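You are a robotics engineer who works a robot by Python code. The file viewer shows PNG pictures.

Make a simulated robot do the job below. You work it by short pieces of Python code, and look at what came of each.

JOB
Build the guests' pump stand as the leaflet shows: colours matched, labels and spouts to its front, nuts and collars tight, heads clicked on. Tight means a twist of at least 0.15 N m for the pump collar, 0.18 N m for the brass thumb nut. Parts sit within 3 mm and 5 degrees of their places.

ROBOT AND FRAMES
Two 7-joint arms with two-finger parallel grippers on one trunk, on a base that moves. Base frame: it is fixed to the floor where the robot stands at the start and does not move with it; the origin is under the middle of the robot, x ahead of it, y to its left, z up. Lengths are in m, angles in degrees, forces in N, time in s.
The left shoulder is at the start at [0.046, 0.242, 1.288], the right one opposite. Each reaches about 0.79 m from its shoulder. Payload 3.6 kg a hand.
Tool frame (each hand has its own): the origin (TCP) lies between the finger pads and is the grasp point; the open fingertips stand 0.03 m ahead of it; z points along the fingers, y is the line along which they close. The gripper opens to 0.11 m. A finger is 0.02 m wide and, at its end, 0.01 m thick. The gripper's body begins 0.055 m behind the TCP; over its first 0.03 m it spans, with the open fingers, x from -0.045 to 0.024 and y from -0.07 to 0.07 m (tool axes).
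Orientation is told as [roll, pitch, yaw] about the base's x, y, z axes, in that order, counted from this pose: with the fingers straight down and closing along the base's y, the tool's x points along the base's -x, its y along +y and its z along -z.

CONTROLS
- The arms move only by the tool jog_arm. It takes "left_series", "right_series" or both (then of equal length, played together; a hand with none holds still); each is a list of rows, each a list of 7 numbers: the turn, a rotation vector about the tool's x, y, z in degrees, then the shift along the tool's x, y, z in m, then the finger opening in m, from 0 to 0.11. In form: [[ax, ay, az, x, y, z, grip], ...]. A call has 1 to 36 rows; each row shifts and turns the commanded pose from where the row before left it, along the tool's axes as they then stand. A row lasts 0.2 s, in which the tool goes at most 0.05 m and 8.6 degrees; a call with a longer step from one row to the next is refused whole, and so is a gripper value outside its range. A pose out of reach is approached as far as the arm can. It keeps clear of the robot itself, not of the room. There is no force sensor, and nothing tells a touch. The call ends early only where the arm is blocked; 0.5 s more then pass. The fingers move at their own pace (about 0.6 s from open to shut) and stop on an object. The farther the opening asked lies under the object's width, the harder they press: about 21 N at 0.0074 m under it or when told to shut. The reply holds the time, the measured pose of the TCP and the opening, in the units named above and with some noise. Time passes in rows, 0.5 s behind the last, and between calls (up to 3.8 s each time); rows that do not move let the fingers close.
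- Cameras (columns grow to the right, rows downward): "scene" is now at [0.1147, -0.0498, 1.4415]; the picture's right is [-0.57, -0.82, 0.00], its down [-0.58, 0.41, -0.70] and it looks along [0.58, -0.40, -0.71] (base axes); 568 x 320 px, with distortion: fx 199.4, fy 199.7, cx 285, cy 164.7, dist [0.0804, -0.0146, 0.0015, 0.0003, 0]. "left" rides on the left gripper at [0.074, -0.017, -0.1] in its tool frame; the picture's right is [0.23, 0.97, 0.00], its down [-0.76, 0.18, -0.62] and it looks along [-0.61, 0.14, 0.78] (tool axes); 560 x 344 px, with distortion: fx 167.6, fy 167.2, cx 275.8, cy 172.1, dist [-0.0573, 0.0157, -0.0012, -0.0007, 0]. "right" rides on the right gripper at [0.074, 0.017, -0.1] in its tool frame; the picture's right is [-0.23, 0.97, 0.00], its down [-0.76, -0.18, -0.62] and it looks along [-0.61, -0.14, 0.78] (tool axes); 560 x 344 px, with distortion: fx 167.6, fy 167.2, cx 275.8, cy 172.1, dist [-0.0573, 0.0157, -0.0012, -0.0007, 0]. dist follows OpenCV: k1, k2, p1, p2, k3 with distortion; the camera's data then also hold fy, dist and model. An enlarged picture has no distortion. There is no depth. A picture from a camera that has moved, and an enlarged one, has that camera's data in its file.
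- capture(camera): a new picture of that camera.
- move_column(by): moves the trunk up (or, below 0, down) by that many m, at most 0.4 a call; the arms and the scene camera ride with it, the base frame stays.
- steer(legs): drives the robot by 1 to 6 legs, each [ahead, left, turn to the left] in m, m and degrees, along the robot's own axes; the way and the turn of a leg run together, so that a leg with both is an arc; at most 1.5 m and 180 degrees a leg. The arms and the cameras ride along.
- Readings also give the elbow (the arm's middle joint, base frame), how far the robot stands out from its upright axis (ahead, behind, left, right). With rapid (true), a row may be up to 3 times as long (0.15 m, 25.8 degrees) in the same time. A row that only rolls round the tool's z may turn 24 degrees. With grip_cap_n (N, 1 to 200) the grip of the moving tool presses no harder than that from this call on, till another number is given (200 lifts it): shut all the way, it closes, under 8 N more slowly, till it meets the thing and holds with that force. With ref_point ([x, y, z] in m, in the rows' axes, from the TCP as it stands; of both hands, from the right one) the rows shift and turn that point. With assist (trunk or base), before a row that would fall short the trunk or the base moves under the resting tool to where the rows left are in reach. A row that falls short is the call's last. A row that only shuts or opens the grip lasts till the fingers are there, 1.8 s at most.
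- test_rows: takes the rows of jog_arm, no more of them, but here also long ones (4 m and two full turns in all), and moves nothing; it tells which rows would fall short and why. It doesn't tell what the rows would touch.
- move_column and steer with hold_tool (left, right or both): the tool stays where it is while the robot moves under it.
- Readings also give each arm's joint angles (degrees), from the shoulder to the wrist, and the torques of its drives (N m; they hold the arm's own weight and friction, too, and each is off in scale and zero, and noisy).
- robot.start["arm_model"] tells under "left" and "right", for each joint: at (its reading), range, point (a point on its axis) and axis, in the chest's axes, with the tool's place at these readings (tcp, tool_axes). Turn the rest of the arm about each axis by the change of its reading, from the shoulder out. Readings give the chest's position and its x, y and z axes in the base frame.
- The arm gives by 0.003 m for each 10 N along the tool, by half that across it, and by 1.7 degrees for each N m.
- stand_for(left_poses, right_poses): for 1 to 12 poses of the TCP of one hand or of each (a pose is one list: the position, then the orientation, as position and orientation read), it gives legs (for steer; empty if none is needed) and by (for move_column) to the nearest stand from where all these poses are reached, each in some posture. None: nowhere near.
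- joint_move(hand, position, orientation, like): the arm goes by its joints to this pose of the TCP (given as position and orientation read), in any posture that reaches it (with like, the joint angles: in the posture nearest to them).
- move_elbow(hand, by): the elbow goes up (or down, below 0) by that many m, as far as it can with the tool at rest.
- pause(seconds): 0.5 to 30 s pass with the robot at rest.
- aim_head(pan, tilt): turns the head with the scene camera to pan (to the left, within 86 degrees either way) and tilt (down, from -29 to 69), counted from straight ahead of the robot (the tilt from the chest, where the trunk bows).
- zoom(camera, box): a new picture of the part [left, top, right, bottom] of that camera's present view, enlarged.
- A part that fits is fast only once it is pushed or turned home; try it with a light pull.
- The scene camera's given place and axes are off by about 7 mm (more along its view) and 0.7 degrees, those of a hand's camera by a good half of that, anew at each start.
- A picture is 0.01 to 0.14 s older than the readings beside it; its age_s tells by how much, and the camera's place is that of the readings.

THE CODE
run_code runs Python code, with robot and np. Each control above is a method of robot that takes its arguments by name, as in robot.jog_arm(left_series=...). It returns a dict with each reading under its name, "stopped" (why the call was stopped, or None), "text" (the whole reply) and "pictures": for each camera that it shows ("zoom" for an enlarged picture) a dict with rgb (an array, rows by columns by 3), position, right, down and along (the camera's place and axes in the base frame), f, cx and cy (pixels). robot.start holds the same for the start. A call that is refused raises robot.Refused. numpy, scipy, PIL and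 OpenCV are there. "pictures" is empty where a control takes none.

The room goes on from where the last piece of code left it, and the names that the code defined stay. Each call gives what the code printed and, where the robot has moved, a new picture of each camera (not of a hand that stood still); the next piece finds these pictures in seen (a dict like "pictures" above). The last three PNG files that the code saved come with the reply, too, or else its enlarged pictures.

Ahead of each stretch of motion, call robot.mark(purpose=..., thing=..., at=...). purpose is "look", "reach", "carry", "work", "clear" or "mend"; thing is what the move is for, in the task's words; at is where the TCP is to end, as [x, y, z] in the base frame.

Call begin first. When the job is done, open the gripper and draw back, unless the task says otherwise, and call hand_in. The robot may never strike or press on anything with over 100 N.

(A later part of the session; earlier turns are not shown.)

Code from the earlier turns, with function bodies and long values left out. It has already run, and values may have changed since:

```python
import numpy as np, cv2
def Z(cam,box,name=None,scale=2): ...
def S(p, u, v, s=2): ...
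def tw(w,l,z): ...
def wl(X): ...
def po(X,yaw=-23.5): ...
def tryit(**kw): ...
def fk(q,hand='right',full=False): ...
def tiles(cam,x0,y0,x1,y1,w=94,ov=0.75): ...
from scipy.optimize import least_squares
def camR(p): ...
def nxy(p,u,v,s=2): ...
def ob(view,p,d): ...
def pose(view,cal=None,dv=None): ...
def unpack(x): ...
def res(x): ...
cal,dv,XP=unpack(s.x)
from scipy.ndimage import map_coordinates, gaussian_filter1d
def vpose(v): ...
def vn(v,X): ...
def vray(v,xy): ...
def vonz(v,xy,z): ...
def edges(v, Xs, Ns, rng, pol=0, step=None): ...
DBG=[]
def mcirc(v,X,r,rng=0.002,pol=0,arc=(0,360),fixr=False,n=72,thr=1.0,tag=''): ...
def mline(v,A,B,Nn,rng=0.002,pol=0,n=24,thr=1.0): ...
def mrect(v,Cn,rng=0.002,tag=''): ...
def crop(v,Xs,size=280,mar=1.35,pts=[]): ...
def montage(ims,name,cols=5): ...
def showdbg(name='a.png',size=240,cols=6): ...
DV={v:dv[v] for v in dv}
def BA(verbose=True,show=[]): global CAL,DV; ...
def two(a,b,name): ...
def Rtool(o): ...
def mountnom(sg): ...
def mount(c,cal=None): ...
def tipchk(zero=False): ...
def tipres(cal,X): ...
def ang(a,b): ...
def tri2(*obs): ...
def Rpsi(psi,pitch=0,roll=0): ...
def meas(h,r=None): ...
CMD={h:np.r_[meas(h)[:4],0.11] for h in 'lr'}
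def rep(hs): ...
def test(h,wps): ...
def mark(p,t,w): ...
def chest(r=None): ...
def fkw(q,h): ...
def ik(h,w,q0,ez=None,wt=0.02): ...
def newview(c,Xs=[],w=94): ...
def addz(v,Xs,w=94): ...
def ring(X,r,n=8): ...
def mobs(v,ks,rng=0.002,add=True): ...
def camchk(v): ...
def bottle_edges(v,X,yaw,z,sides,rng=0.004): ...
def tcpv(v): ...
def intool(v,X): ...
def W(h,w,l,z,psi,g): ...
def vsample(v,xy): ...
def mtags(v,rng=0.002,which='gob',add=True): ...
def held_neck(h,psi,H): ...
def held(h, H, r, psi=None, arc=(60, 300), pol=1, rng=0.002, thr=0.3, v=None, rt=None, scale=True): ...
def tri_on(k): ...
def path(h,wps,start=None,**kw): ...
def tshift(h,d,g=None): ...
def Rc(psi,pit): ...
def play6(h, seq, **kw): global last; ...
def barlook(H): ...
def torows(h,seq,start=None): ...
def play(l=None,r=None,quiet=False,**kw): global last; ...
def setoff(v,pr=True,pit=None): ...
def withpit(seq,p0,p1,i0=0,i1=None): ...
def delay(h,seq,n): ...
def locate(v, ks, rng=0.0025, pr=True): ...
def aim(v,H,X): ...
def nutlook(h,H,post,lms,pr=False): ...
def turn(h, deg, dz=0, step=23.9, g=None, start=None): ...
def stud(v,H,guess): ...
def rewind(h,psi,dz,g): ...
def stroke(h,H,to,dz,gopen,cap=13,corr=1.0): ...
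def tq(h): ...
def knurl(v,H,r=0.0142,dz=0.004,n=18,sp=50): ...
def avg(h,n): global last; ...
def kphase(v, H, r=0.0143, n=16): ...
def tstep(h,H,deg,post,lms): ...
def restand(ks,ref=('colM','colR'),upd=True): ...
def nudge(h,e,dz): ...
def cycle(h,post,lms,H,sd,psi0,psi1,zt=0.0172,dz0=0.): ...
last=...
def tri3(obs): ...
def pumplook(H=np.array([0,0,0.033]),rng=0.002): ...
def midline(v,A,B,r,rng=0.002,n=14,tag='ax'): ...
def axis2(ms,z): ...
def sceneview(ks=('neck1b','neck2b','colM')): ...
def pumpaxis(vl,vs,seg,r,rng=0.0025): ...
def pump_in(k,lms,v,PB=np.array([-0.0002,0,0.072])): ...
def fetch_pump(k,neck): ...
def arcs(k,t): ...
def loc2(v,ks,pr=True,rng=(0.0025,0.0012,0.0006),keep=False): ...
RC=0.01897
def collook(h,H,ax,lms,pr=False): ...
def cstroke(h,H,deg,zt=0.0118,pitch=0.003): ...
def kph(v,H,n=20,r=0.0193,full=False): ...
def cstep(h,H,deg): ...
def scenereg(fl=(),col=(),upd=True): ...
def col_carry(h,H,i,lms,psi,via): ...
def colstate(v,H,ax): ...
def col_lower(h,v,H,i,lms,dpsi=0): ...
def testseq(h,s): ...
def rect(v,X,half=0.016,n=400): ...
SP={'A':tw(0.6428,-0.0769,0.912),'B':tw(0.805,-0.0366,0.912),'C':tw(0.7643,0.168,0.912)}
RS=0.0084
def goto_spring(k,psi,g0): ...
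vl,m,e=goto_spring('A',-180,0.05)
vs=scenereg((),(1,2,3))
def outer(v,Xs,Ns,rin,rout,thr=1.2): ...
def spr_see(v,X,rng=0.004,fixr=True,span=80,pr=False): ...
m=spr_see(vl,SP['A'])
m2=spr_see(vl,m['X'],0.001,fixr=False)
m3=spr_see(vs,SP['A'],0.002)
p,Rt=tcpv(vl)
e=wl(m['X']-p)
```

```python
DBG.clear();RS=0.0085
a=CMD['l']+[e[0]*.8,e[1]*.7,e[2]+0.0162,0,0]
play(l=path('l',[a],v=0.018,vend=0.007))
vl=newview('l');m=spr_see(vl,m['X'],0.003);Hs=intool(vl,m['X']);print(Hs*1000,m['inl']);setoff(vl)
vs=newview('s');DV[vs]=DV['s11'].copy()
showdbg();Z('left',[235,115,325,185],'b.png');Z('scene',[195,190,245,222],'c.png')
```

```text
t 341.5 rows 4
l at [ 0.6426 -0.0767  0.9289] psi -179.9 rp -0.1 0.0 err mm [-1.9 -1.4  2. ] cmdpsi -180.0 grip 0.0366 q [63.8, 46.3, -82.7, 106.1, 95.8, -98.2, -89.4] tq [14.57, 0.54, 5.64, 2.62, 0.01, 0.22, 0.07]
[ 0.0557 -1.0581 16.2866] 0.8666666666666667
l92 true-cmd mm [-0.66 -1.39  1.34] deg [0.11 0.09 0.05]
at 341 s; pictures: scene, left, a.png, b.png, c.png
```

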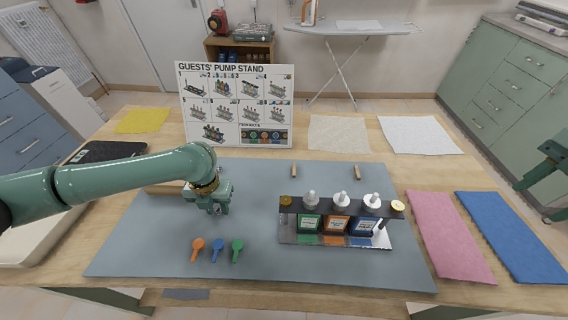

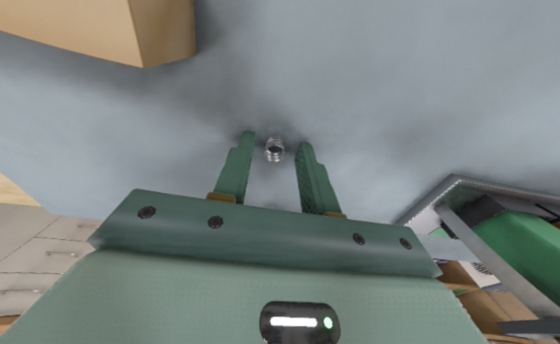

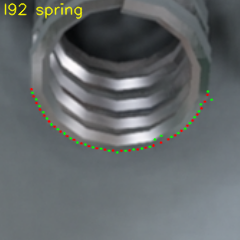

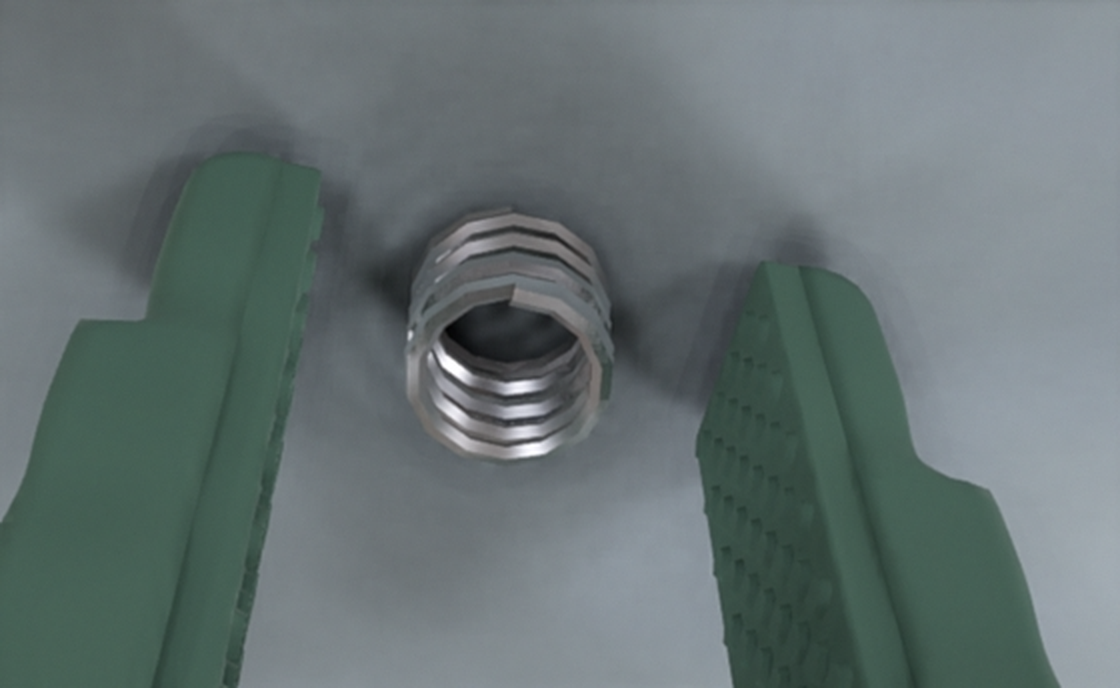

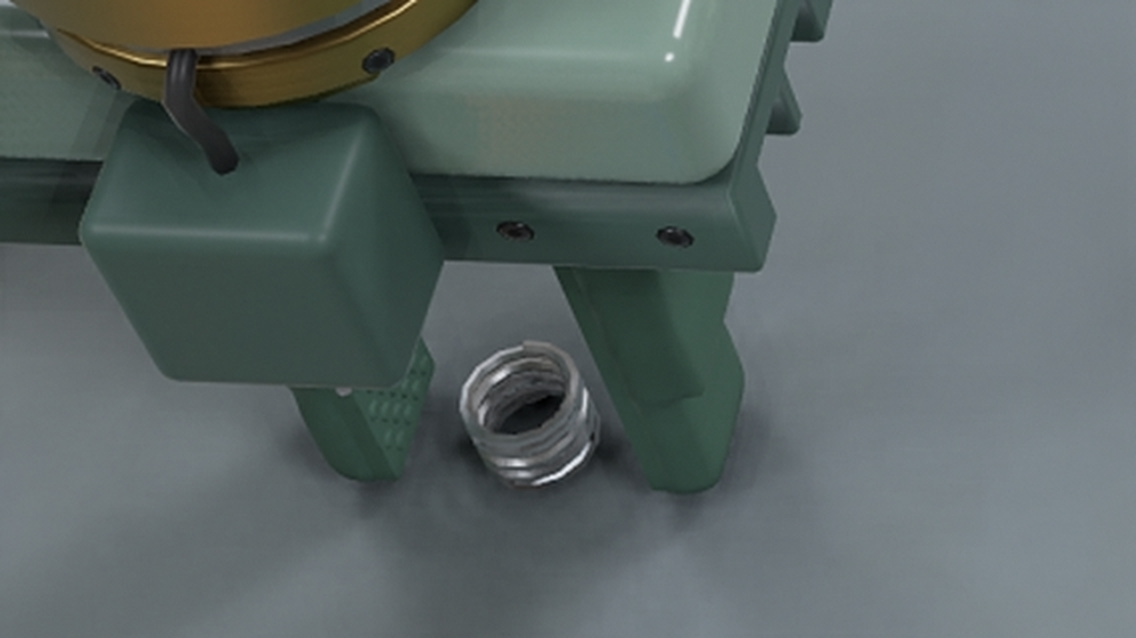

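```python
DBG.clear()
def spr_held(v,H):
    p,Rt=tcpv(v);m=spr_see(v,p+Rt@H,0.0016,span=50)
    if m is None:print('no spring fit');return H
    H=intool(v,m['X']);print('spring in tool',(H*1000).round(2),m['inl']);return H
def spr_carry(H,i,psi,via):
    a=tshift('l',[H[0]*.5,H[1]*.6,0],0.023);b=a.copy();b[4]=0.0115
    play(l=[a,b],quiet=True);print('width',last['left_gripper_width'])
    assert 0.0135<last['left_gripper_width']<0.019
    s=wl(XP['sx%d'%i]);tg=[s[0]+0.0005,s[1]+0.002,1.101,psi,0.0115]
    mark('carry','spring',[s[0],s[1],1.069]);c=CMD['l']
    play(l=path('l',[[c[0],c[1],1.02,c[3],0.0115]]+[w+[0.0115] for w in via]+[[tg[0],tg[1],1.125,psi,0.0115],tg],blend=[0.04]*(1+len(via))+[0.012],vend=0.008,acc=0.01))
    return newview('l')
vl=spr_carry(Hs,3,-180,[[0.635,-0.19,1.128,-180]])
loc2(vl,['c1','c2','c3','nutR2']);Hs=spr_held(vl,Hs*[.5,0,1]);e=aim(vl,Hs+[0,0,0.0156],XP['sx3']+[0,0,0.001])
showdbg();Z('left',[235,95,325,185],'b.png');Z('scene',[345,170,405,215],'c.png')
```

```text
width 0.0174
t 346.7 rows 18
l at [ 0.6132 -0.4742  1.1016] psi -179.9 rp -0.1 -0.1 err mm [-0.3 -0.2  0.6] cmdpsi -180.0 grip 0.0174 q [93.4, -21.6, -88.5, 61.9, 124.9, -111.5, -59.8] tq [15.82, -1.56, 5.55, 0.46, -0.08, 0.14, 0.12]
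   c1 inl 0.88 med 0.02;   c2 inl 0.85 med 0.02;   c3 inl 0.75 med 0.00;   nutR2 inl 0.35 med -0.05;
  view shift [ 1.   -0.39 -0.6 ]
spring in tool [-0.31 -0.1  16.29] 0.85
target - part mm [-0.75 -1.45 -5.53]
at 347 s; pictures: scene, left, a.png, b.png, c.png
```

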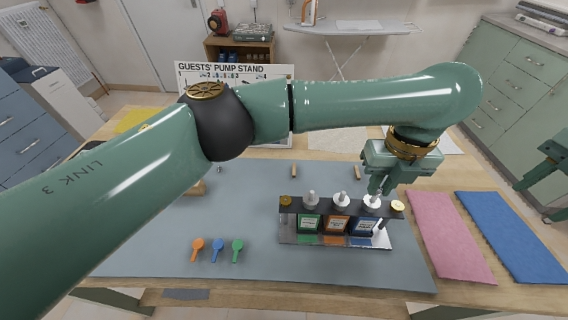

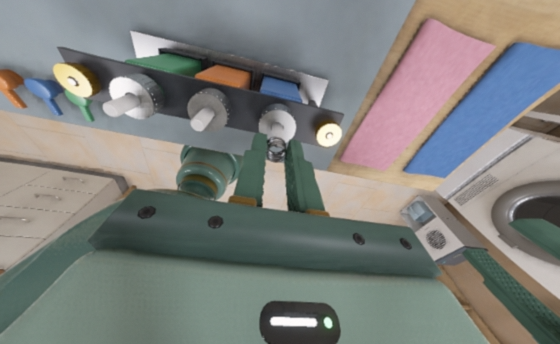

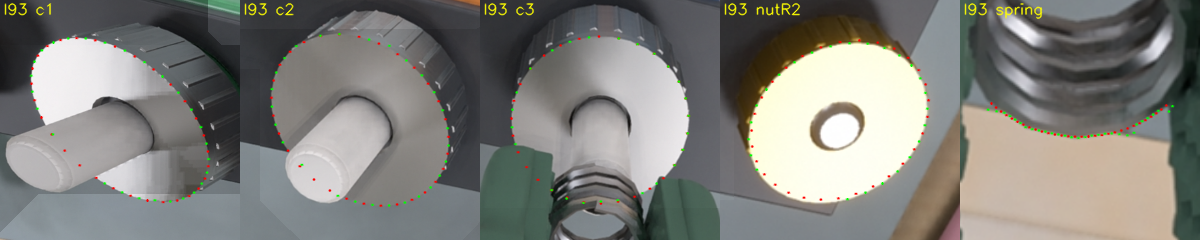

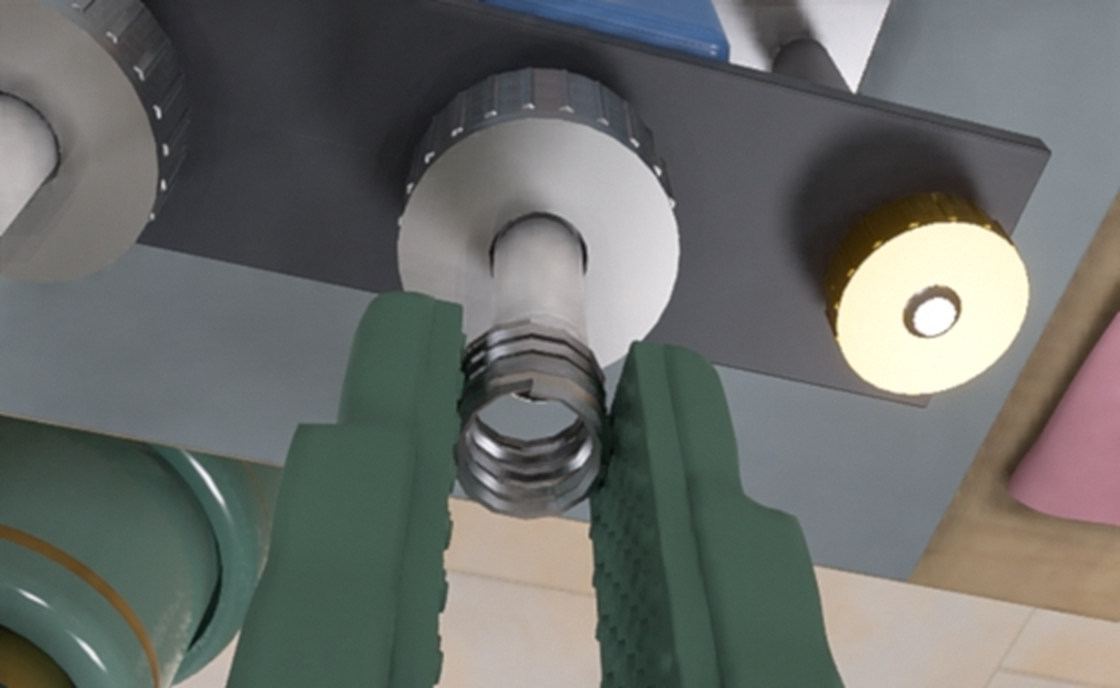

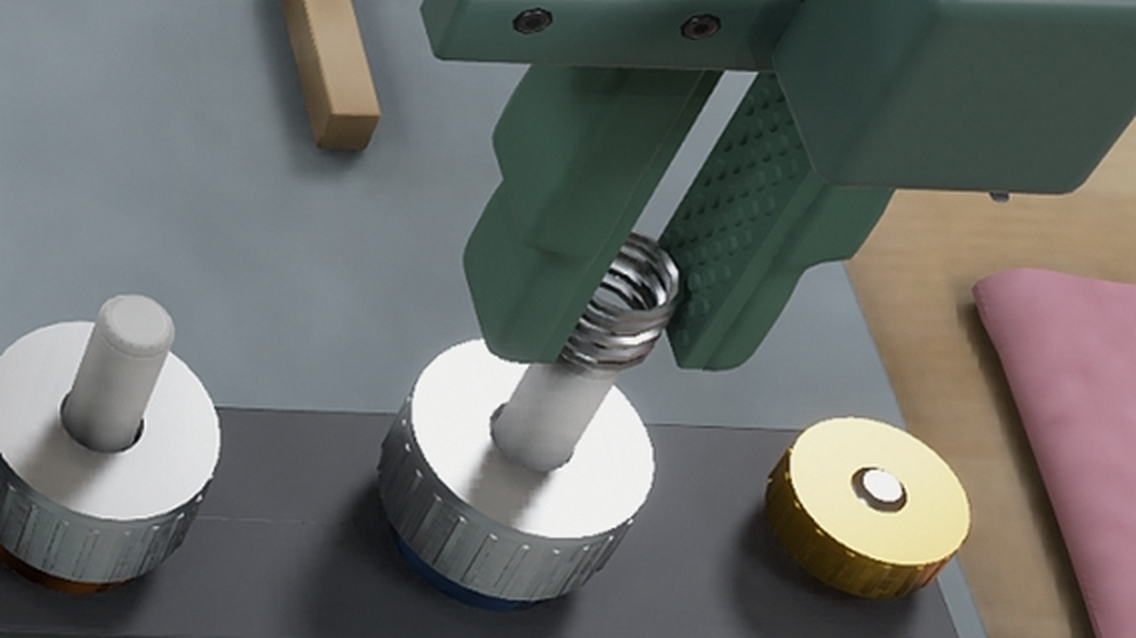

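```python
DBG.clear()
def spr_look(H,i,lms):
    v=newview('l');n=loc2(v,lms,pr=False);H=spr_held(v,H);e=aim(v,H+[0,0,0.0156],XP['sx%d'%i]+[0,0,0.001]);p,Rt=tcpv(v);print('  lm %.1f tcp-cmd'%n,((wl(p)-CMD['l'][:3])*1000).round(2));return v,H,e
def spr_on(H,e,i,lms):
    for k in range(2):
        if np.hypot(*e[:2])<0.0006:break
        nudge('l',e*.7,min(-0.0005,e[2]+0.0022));v,H,e=spr_look(H,i,lms)
        if np.hypot(*e[:2])<0.0009:break
    if np.hypot(*e[:2])>0.001:print('not centred');return H,e,False
    c=CMD['l']+[e[0]*.5,e[1]*.5,0,0,0];D=-e[2]+0.005
    play(l=[c+[0,0,-D*f,0,0] for f in (.2,.42,.68,1)],quiet=True)
    v,H2,e=spr_look(H,i,lms)
    if np.linalg.norm(H2-H)>0.0009 or e[2]<0.003:print('caught?');return H2,e,False
    c=CMD['l']+[e[0]*.4,e[1]*.4,0,0,0];D=(1.0636-1.0363)-e[2]-0.0008
    play(l=[c+[0,0,-D*f,0,0] for f in (.2,.47,.74,.92,1)])
    v,H2,e=spr_look(H2,i,lms);print('spring bottom over collar %.1f'%((0.0273-e[2])*1000));return H2,e,True
Hs,e,ok=spr_on(Hs,e,3,['c1','c2','c3','nutR2']);print(ok)
showdbg();Z('left',[235,95,325,185],'b.png');Z('scene',[345,170,405,215],'c.png')
```

```text
spring in tool [-0.38 -0.13 16.29] 0.8
target - part mm [-0.82  0.43 -2.28]
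  lm 3.2 tcp-cmd [ 1.23 -1.67  0.06]
spring in tool [-0.4  -0.11 16.29] 0.8
target - part mm [-0.69 -0.68 -1.99]
  lm 3.2 tcp-cmd [ 1.76 -0.75  0.27]
spring in tool [-0.27 -0.06 16.29] 0.95
target - part mm [ 0.03 -0.48  4.23]
  lm 3.1 tcp-cmd [ 1.22 -0.59  1.04]
t 350.3 rows 5
l at [ 0.6108 -0.476   1.0691] psi -179.9 rp -0.2 0.0 err mm [-1.4 -0.8  1.2] cmdpsi -180.0 grip 0.0172 q [89.5, -22.2, -90.2, 60.9, 120.4, -108.8, -61.5] tq [15.4, -2.7, 5.03, 1.72, 0.31, 0.58, 0.19]
spring in tool [-1.64 -0.51 16.29] 0.36666666666666664
target - part mm [ 0.9   0.08 25.8 ]
  lm 3.0 tcp-cmd [ 1.7  -1.44  1.73]
spring bottom over collar 1.5
True
at 350 s; pictures: scene, left, a.png, b.png, c.png
```

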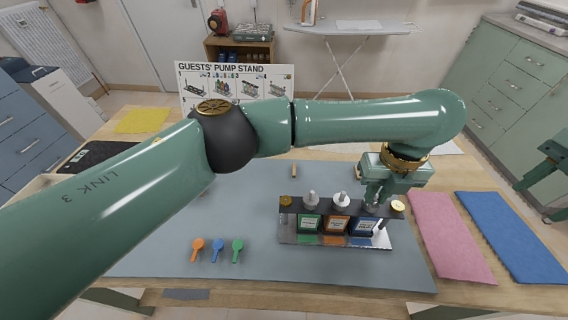

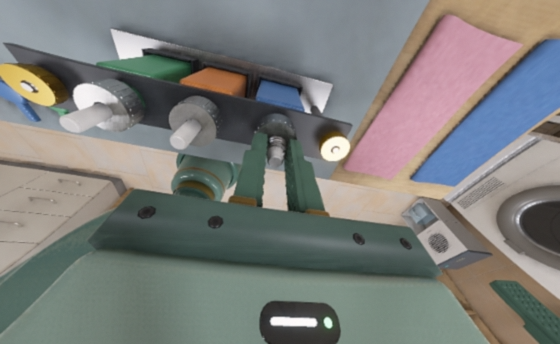

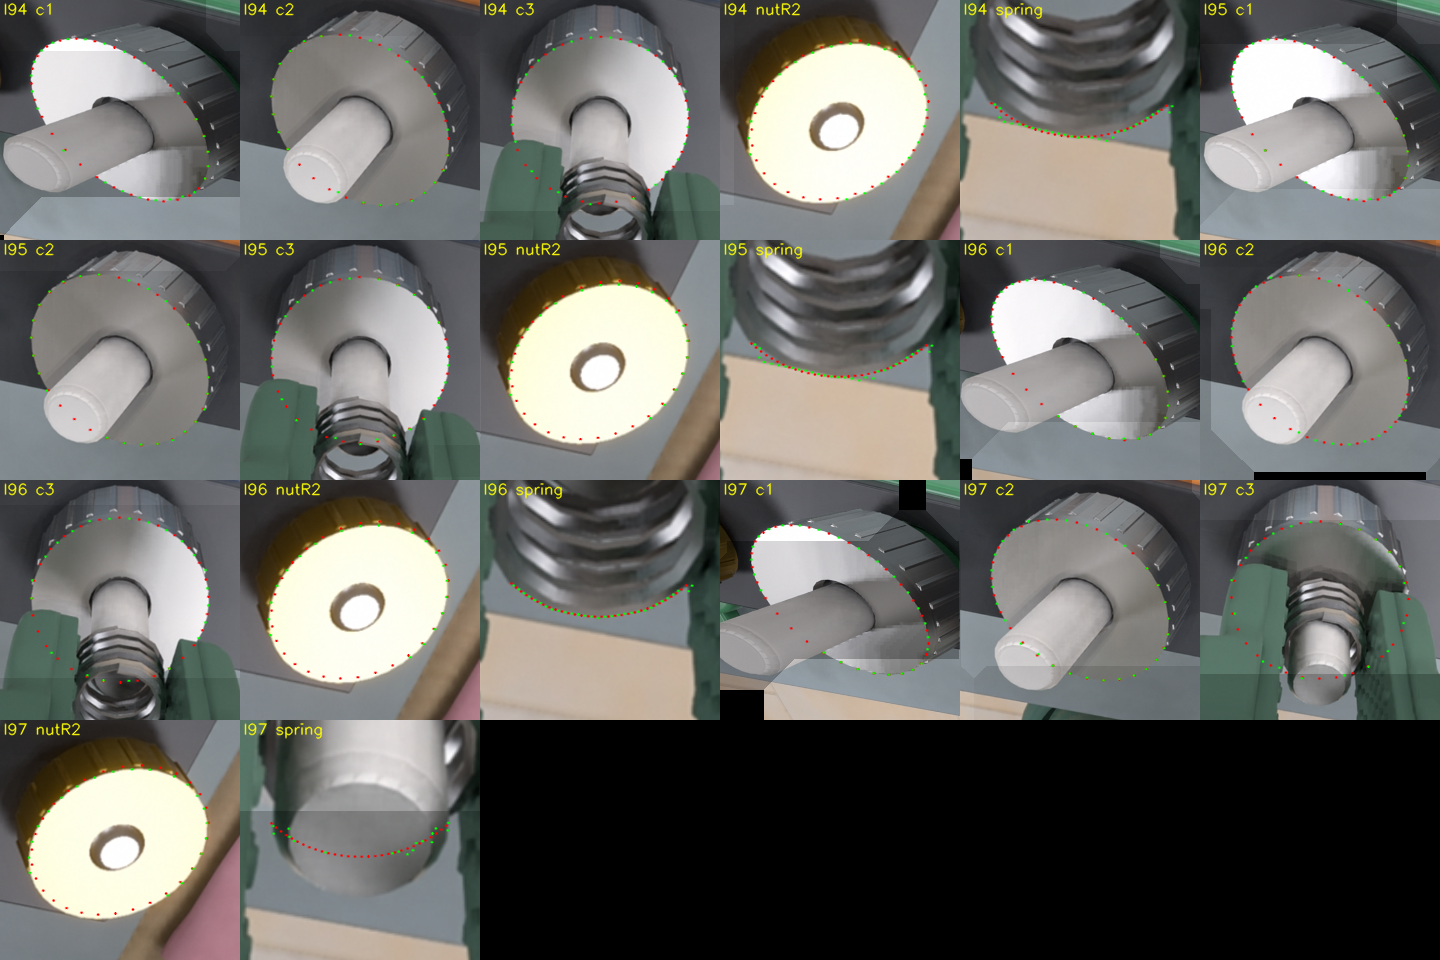

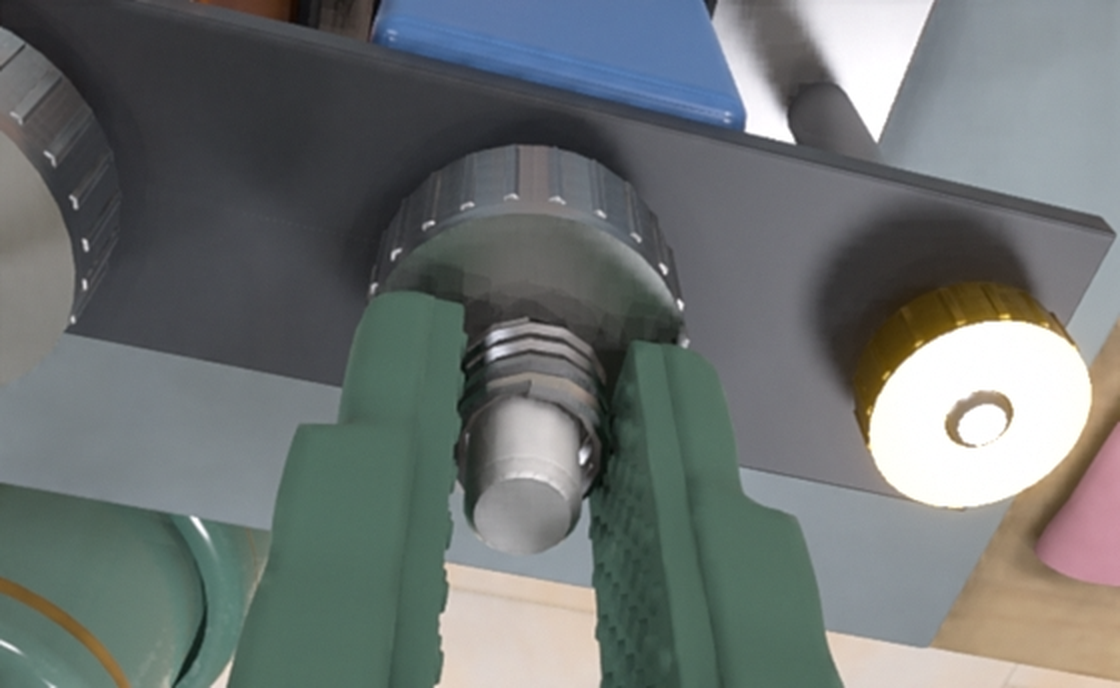

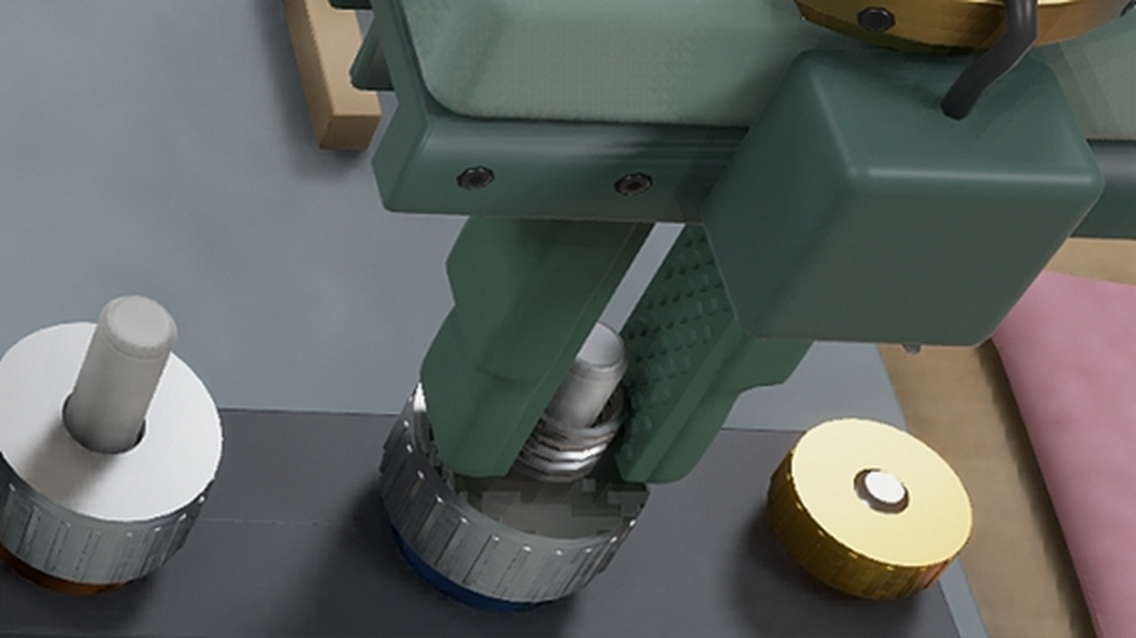

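```python
DBG.clear()
c=CMD['l'];mark('clear','spring',[c[0],c[1],1.125])
vl,m,e=goto_spring('B',-170,0.032);print(last['left_joint angles'])
showdbg();Z('scene',[270,175,420,255],'b.png')
```

```text
t 354.9 rows 20
l at [ 0.8041 -0.0372  0.9756] psi -169.8 rp 0.0 -0.1 err mm [-1.9 -1.1  0.6] cmdpsi -170.0 grip 0.0363 q [73.9, 30.2, -75.2, 61.5, 105.1, -103.3, -107.5] tq [19.94, 0.74, 4.83, 2.13, -0.03, 0.24, 0.05]
[ 0.8046 -0.0363  0.912 ] 0.9666666666666667 [  0.2545  -0.5643 -63.9425]
[73.9, 30.2, -75.2, 61.5, 105.1, -103.3, -107.5]
at 355 s; pictures: scene, left, a.png, b.png
```

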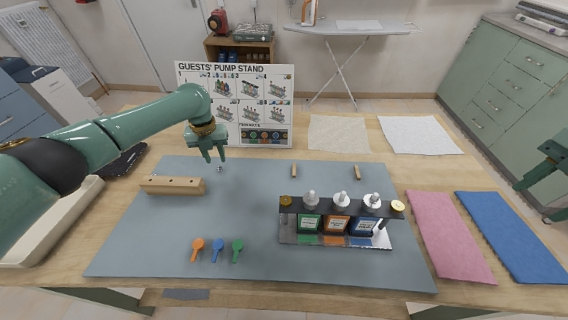

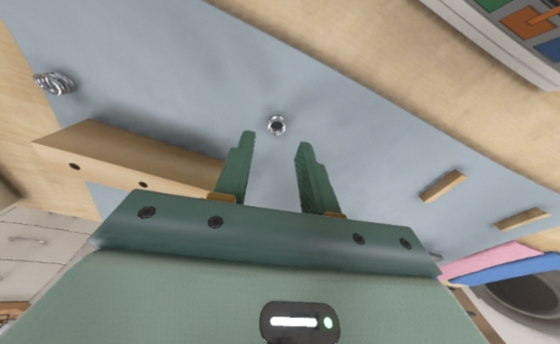

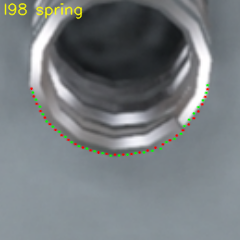

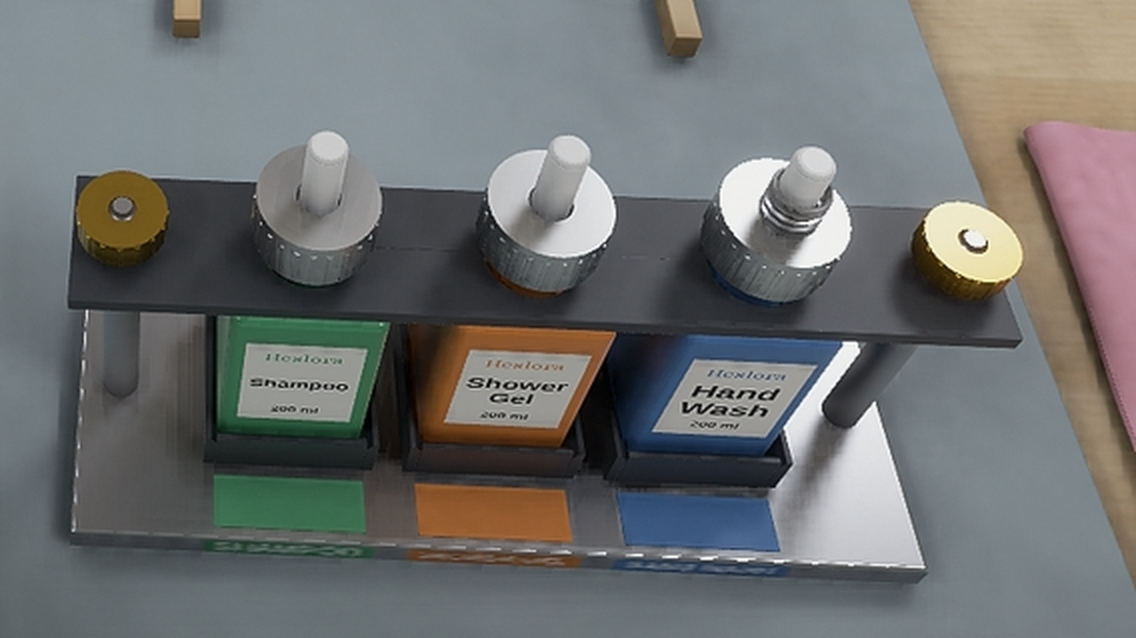

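```python
DBG.clear()
def spr_down(m,e):
    a=CMD['l']+[e[0]*.8,e[1]*.7,e[2]+0.0158,0,0]
    play(l=path('l',[a],v=0.018,vend=0.007),quiet=True)
    v=newview('l');m=spr_see(v,m['X'],0.003);H=intool(v,m['X']);print('at grasp',H*1000,m['inl']);assert np.abs(H[:2]).max()<0.003 and m['inl']>.6 and H[2]<0.0185;return H
Hs=spr_down(m,e)
vl=spr_carry(Hs,2,-180,[[0.70,-0.22,1.128,-176]])
loc2(vl,['c1','c2','c3','nutL2']);Hs=spr_held(vl,Hs*[.5,0,1]);e=aim(vl,Hs+[0,0,0.0156],XP['sx2']+[0,0,0.001])
showdbg();Z('left',[235,95,325,185],'b.png');Z('scene',[315,170,375,215],'c.png')
```

```text
at grasp [ 2.0513  0.6783 15.1233] 0.8333333333333334
width 0.0167
t 361.0 rows 18
l at [ 0.6159 -0.4037  1.0998] psi -179.6 rp 0.2 0.2 err mm [ 1.5  0.5 -1.2] cmdpsi -180.0 grip 0.0167 q [92.7, -6.9, -88.3, 81.8, 124.7, -111.6, -54.4] tq [17.17, -0.74, 5.75, 0.58, -0.02, 0.2, 0.15]
   c1 inl 0.88 med 0.01;   c2 inl 0.68 med 0.02;   c3 inl 0.88 med 0.03;   nutL2 inl 0.47 med 0.21;
  view shift [ 0.96  0.09 -0.27]
spring in tool [ 0.36 -0.92 15.12] 0.6833333333333333
target - part mm [-2.44 -2.59 -5.85]
at 361 s; pictures: scene, left, a.png, b.png, c.png
```

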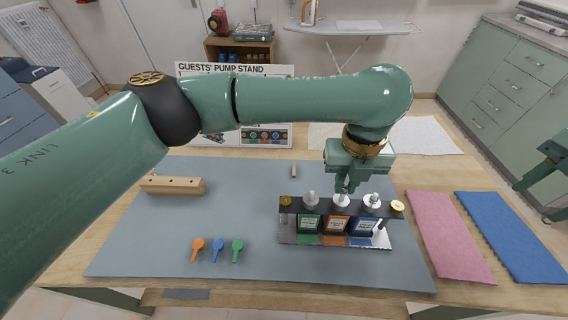

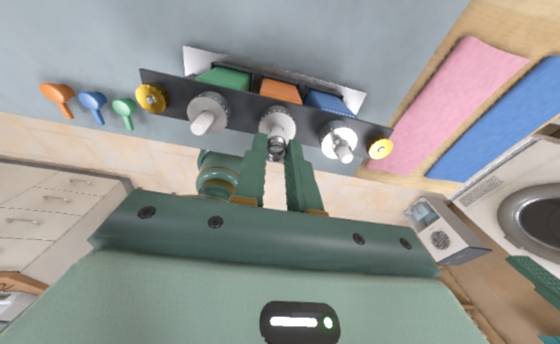

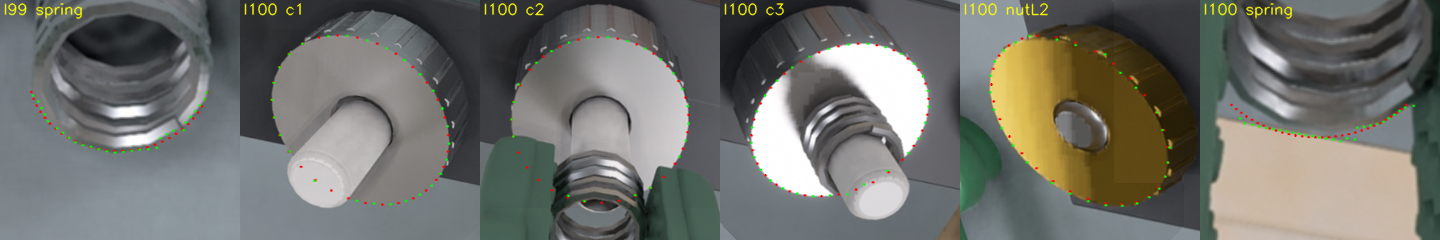

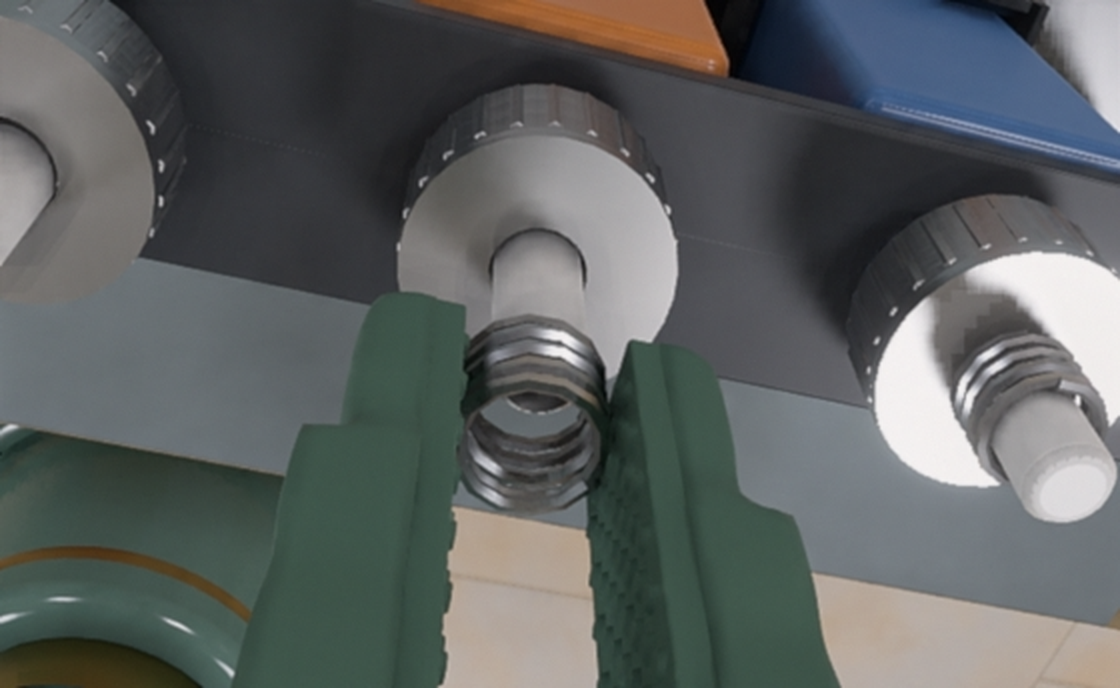

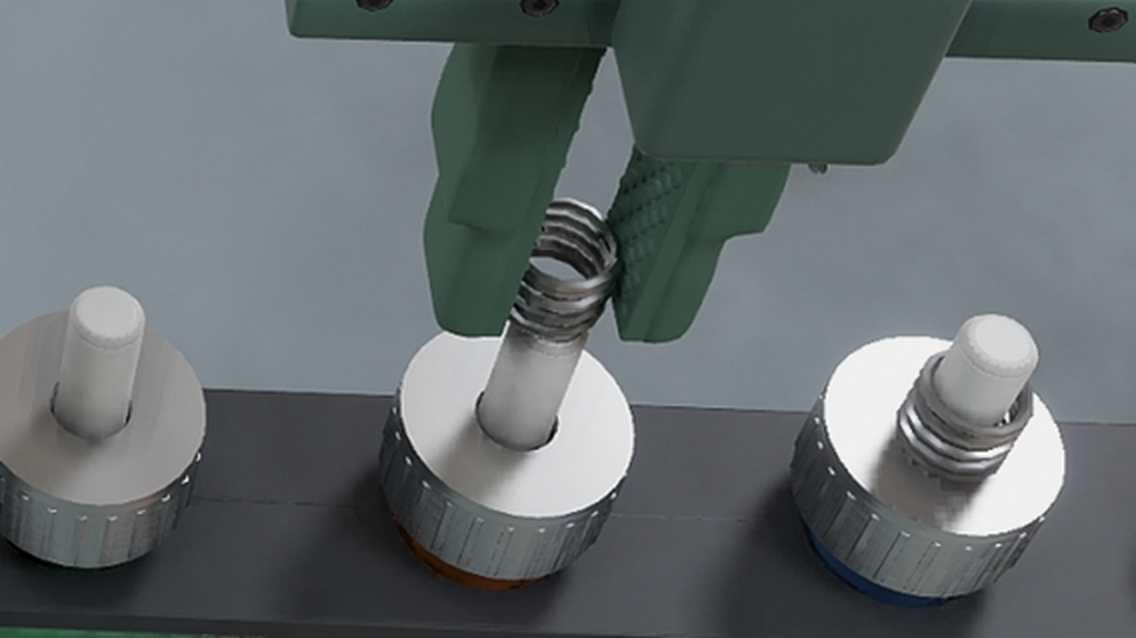

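```python
DBG.clear()
def spr_tri(vl,vs,H,hh=0.0156):
    p,Rt=tcpv(vl);H=np.array([H[0],-0.00005,H[2]]);addz(vs,ring(p+Rt@H,.012));addz(vs,ring(p+Rt@(H+[0,0,hh]),.012));addz(vl,ring(p+Rt@(H+[0,0,hh]),.012))
    for rg in (0.0016,0.0009):
        obs=[]
        for v in (vl,vs):
            t,_=vpose(v)
            for dz,sg in ((0,np.pi),(hh,0)):
                X=p+Rt@(H+[0,0,dz]);az=np.arctan2(*(t-X)[[1,0]]);a=az+sg+np.radians(np.linspace(-32,32,24));N=np.c_[np.cos(a),np.sin(a),0*a]
                off=outer(v,X+N*RS,N,rg,rg,thr=2.0);ok=~np.isnan(off);Q=(X+N*(RS+off)[:,None])[ok]
                if ok.sum()>4:obs.append((v,t,Q-t,dz,X+N*RS,Q))
        def res(q,o):
            X=p+Rt@np.array([q[0],H[1],q[1]+o[3]]);P=o[1]+o[2]*((X[2]-o[1][2])/o[2][:,2])[:,None];return (np.linalg.norm((P-X)[:,:2],axis=1)-RS)*1000
        s=least_squares(lambda q:np.concatenate([res(q,o) for o in obs]),H[[0,2]],loss='soft_l1',f_scale=.3,x_scale=.001);H=np.array([s.x[0],H[1],s.x[1]])
    for o in obs:DBG.append((o[0],o[4],o[5],'spr'))
    print('spring in tool',(H*1000).round(2),[round(float(np.median(res(s.x,o))),2) for o in obs]);return H
def sview(lms):
    v=newview('s');DV[v]=DV['s11'].copy();loc2(v,lms,keep=True,pr=False);return v
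vs=newview('s');DV[vs]=DV['s11'].copy();print(DV[vs])
for k in ('c1','c3'):
    addz(vs,ring(XP[k],.023));b=mcirc(vs,XP[k],RC,0.0012,0,thr=.5);print(k,(wl(b['X']-XP[k])*1000).round(2))
DBG.clear();Hs=spr_tri(vl,vs,np.array([0.0004,0,0.0157]));e=aim(vl,Hs+[0,0,0.0156],XP['sx2']+[0,0,0.001]);showdbg()
```

```text
[-0.  0. -0.  0.  0.  0.]
c1 [-0.15 -0.09  0.  ]
c3 [-0.14 -0.05  0.  ]
spring in tool [-0.23 -0.05 15.74] [-0.24, -0.17, 0.01]
target - part mm [-1.85 -1.72 -5.22]
at 361 s; pictures: a.png
```

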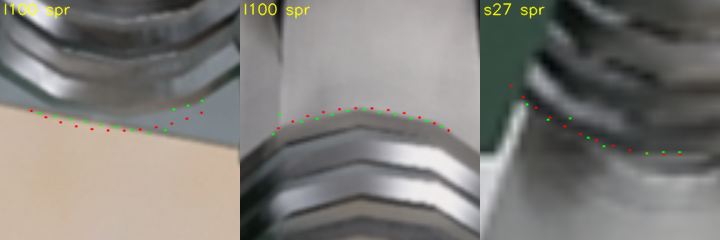

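```python
DBG.clear()
Hs=np.array([-0.0001,-0.00005,0.0159])
def spr_edge(v,H):
    p,Rt=tcpv(v);X=p+Rt@(H+[0,0,0.0156]);addz(v,ring(X,.012));t,_=vpose(v);az=np.arctan2(*(t-X)[[1,0]]);a=az+np.radians(np.linspace(-30,30,24));N=np.c_[np.cos(a),np.sin(a),0*a]
    off=outer(v,X+N*RS,N,0.003,0.001,thr=2.5);return np.nanmedian(off)
def spr_look(H,i,lms):
    v=newview('l');n=loc2(v,lms,pr=False);e=aim(v,H+[0,0,0.0156],XP['sx%d'%i]+[0,0,0.001]);p,Rt=tcpv(v);d=spr_edge(v,H)
    print('  lm %.1f edge %.2f tcp-cmd'%(n,d*1000),((wl(p)-CMD['l'][:3])*1000).round(2));return v,(H if abs(d)<0.0009 else H+[0,0,d*1.5]),e
e=aim(vl,Hs+[0,0,0.0156],XP['sx2']+[0,0,0.001]);print(spr_edge(vl,Hs))
Hs,e,ok=spr_on(Hs,e,2,['c1','c2','c3']);print(ok);DBG.clear()
Z('left',[235,95,325,185],'b.png');Z('scene',[315,170,375,215],'c.png')
```

```text
target - part mm [-1.98 -1.72 -5.07]
-0.00038335190425161205
target - part mm [-0.38  0.06 -3.6 ]
  lm 2.9 edge -0.38 tcp-cmd [ 1.32 -0.82  0.53]
target - part mm [-0.11  0.37  5.12]
  lm 2.9 edge -0.34 tcp-cmd [ 1.3  -1.16  0.41]
t 364.6 rows 5
l at [ 0.6121 -0.405   1.0689] psi -179.6 rp 0.2 0.1 err mm [-0.6  0.2  0.8] cmdpsi -180.0 grip 0.0167 q [88.9, -7.2, -89.9, 81.6, 119.9, -109.3, -55.5] tq [16.43, -2.96, 5.98, 0.78, 0.0, 0.15, 0.18]
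target - part mm [ 0.1  -0.32 26.51]
  lm 2.7 edge -0.17 tcp-cmd [ 1.09 -0.62  0.39]
spring bottom over collar 0.8
True
at 365 s; pictures: scene, left, b.png, c.png
```

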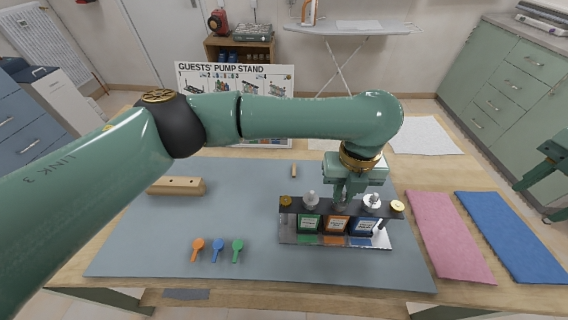

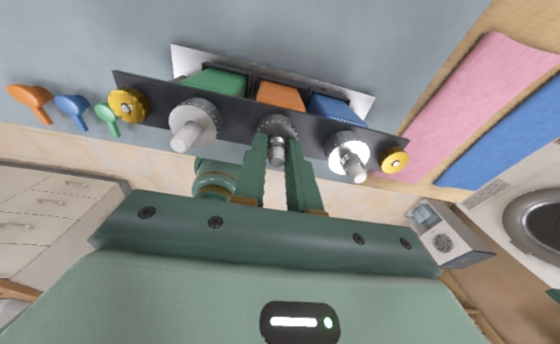

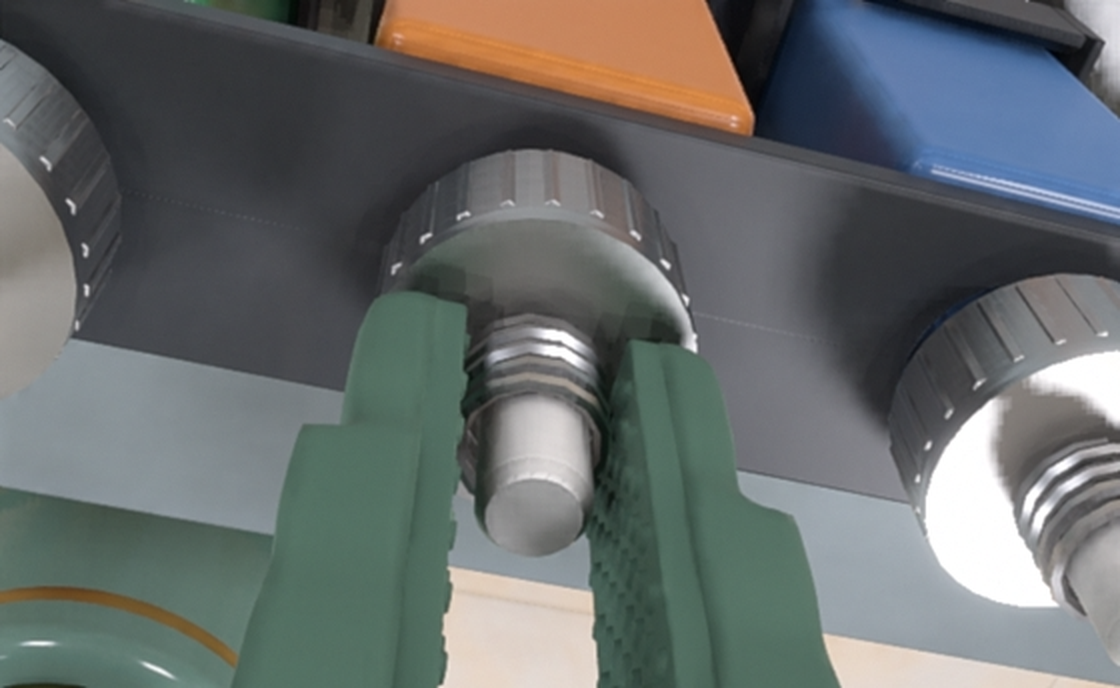

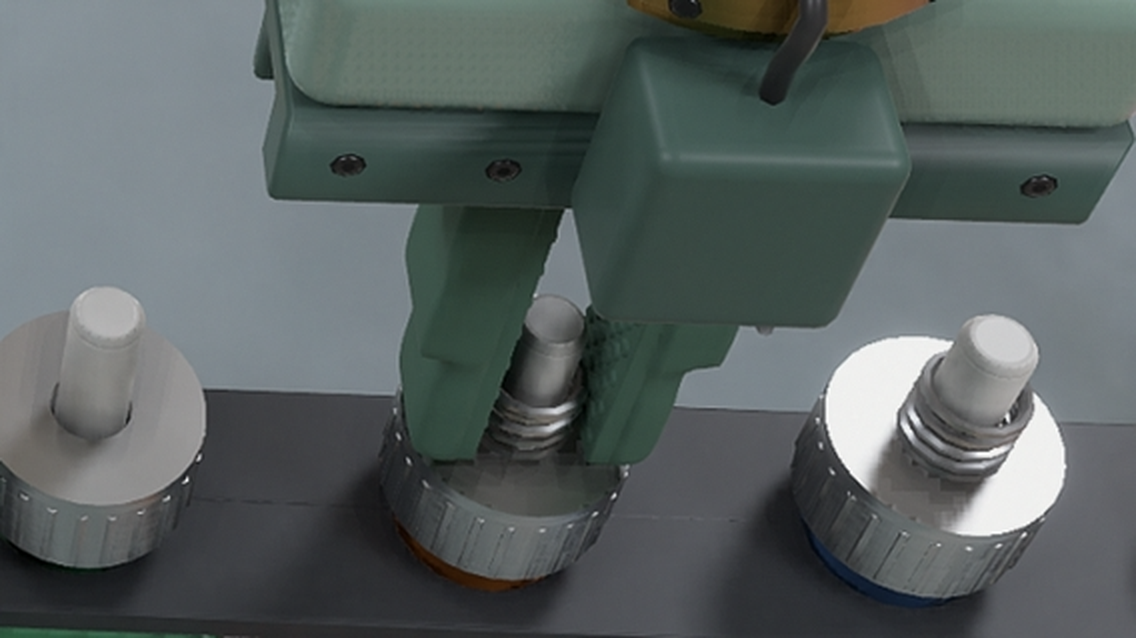

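```python
DBG.clear()
vh1=newview('l');loc2(vh1,['c1','c3','nutL2'],pr=True)
for k in ('hg','hb','ho'):addz(vh1,ring(XP[k],.016));addz(vh1,[XP[k]+tw(-0.04,0,0)])
DBG.clear()
c=CMD['l'];mark('clear','spring',[c[0],c[1],1.125])
vl,m,e=goto_spring('C',-180,0.032)
showdbg();Z('scene',[175,222,260,275],'b.png')
```

```text
c1 inl 0.82 med 0.01;   c3 inl 0.83 med 0.01;   nutL2 inl 0.82 med 0.09;
  view shift [ 1.49 -0.39 -0.25]
t 369.8 rows 23
l at [0.7632 0.1674 0.9766] psi -179.7 rp 0.1 -0.1 err mm [-2.1 -1.1  1.6] cmdpsi -180.0 grip 0.0355 q [67.6, 50.8, -65.7, 60.5, 106.1, -102.2, -140.8] tq [17.03, 4.2, 5.01, 2.09, 0.0, 0.24, 0.16]
[0.7638 0.1702 0.912 ] 0.95 [  2.3002   1.2888 -63.7242]
at 370 s; pictures: scene, left, a.png, b.png
```

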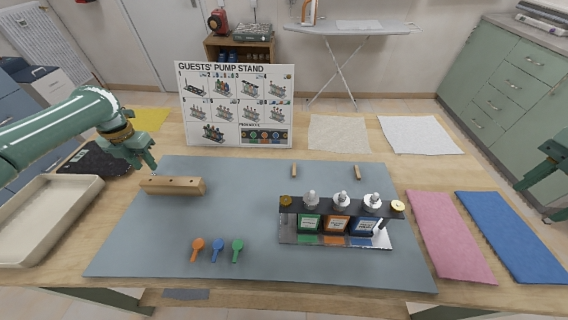

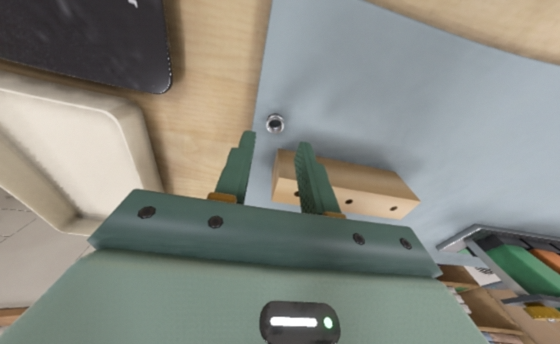

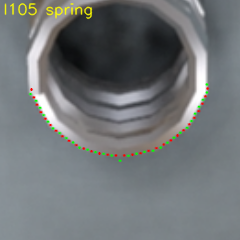

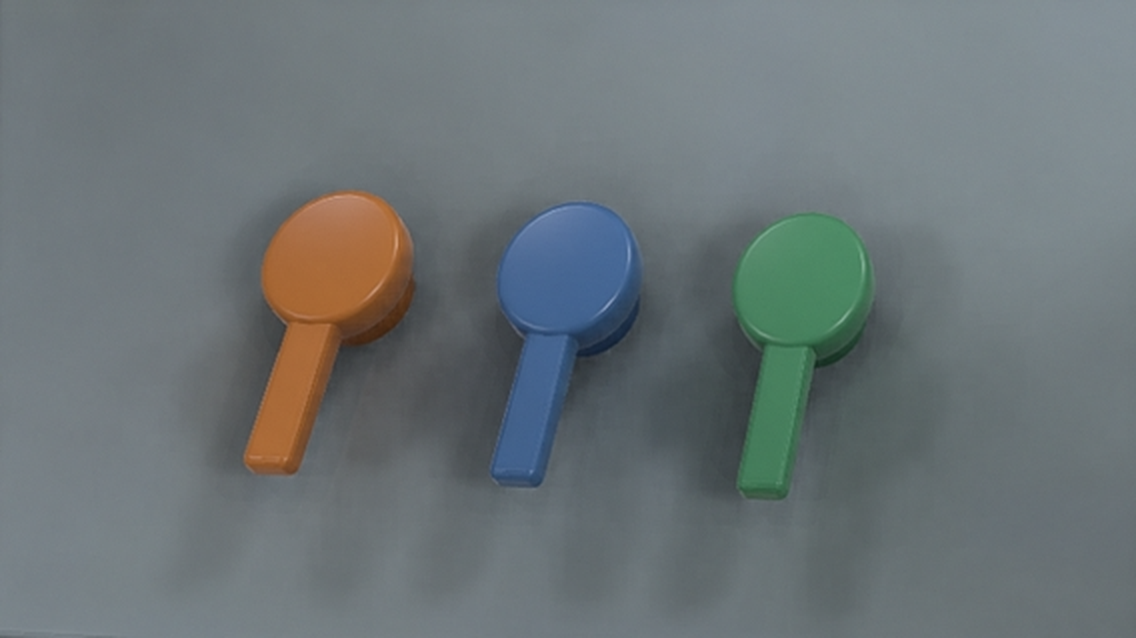

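```python
DBG.clear()
vh2=newview('s');DV[vh2]=DV['s11'].copy()
for k in ('hg','hb','ho'):addz(vh2,ring(XP[k],.016));addz(vh2,[XP[k]+tw(-0.045,0,0)])
Hs=spr_down(m,e*[1.2,1.2,1])
vl=spr_carry(Hs,1,-180,[[0.68,-0.12,1.128,-180]])
loc2(vl,['c1','c2','c3','nutL2']);vs=newview('s');DV[vs]=DV['s11'].copy()
Hs=spr_tri(vl,vs,Hs*[.5,0,1]);e=aim(vl,Hs+[0,0,0.0156],XP['sx1']+[0,0,0.001]);print(spr_edge(vl,Hs))
showdbg();Z('left',[235,95,325,185],'b.png');Z('scene',[282,170,342,215],'c.png')
```

```text
at grasp [ 1.3782  0.0091 17.2615] 0.9666666666666667
width 0.0167
t 376.9 rows 21
l at [ 0.61   -0.3342  1.1022] psi -179.7 rp 0.1 -0.1 err mm [-2.4 -0.1  1.2] cmdpsi -180.0 grip 0.0167 q [92.7, 6.2, -87.9, 96.9, 125.7, -112.3, -52.0] tq [17.0, -0.62, 6.36, 0.79, 0.02, 0.15, 0.16]
   c1 inl 0.68 med 0.04;   c2 inl 0.92 med 0.04;   c3 inl 0.85 med 0.03;   nutL2 inl 0.75 med 0.12;
  view shift [ 2.07 -1.7  -0.52]
spring in tool [ 0.09 -0.05 17.09] [0.06, 0.16, -0.01]
target - part mm [-0.69 -1.78 -6.03]
-0.00017421636101761125
at 377 s; pictures: scene, left, a.png, b.png, c.png
```

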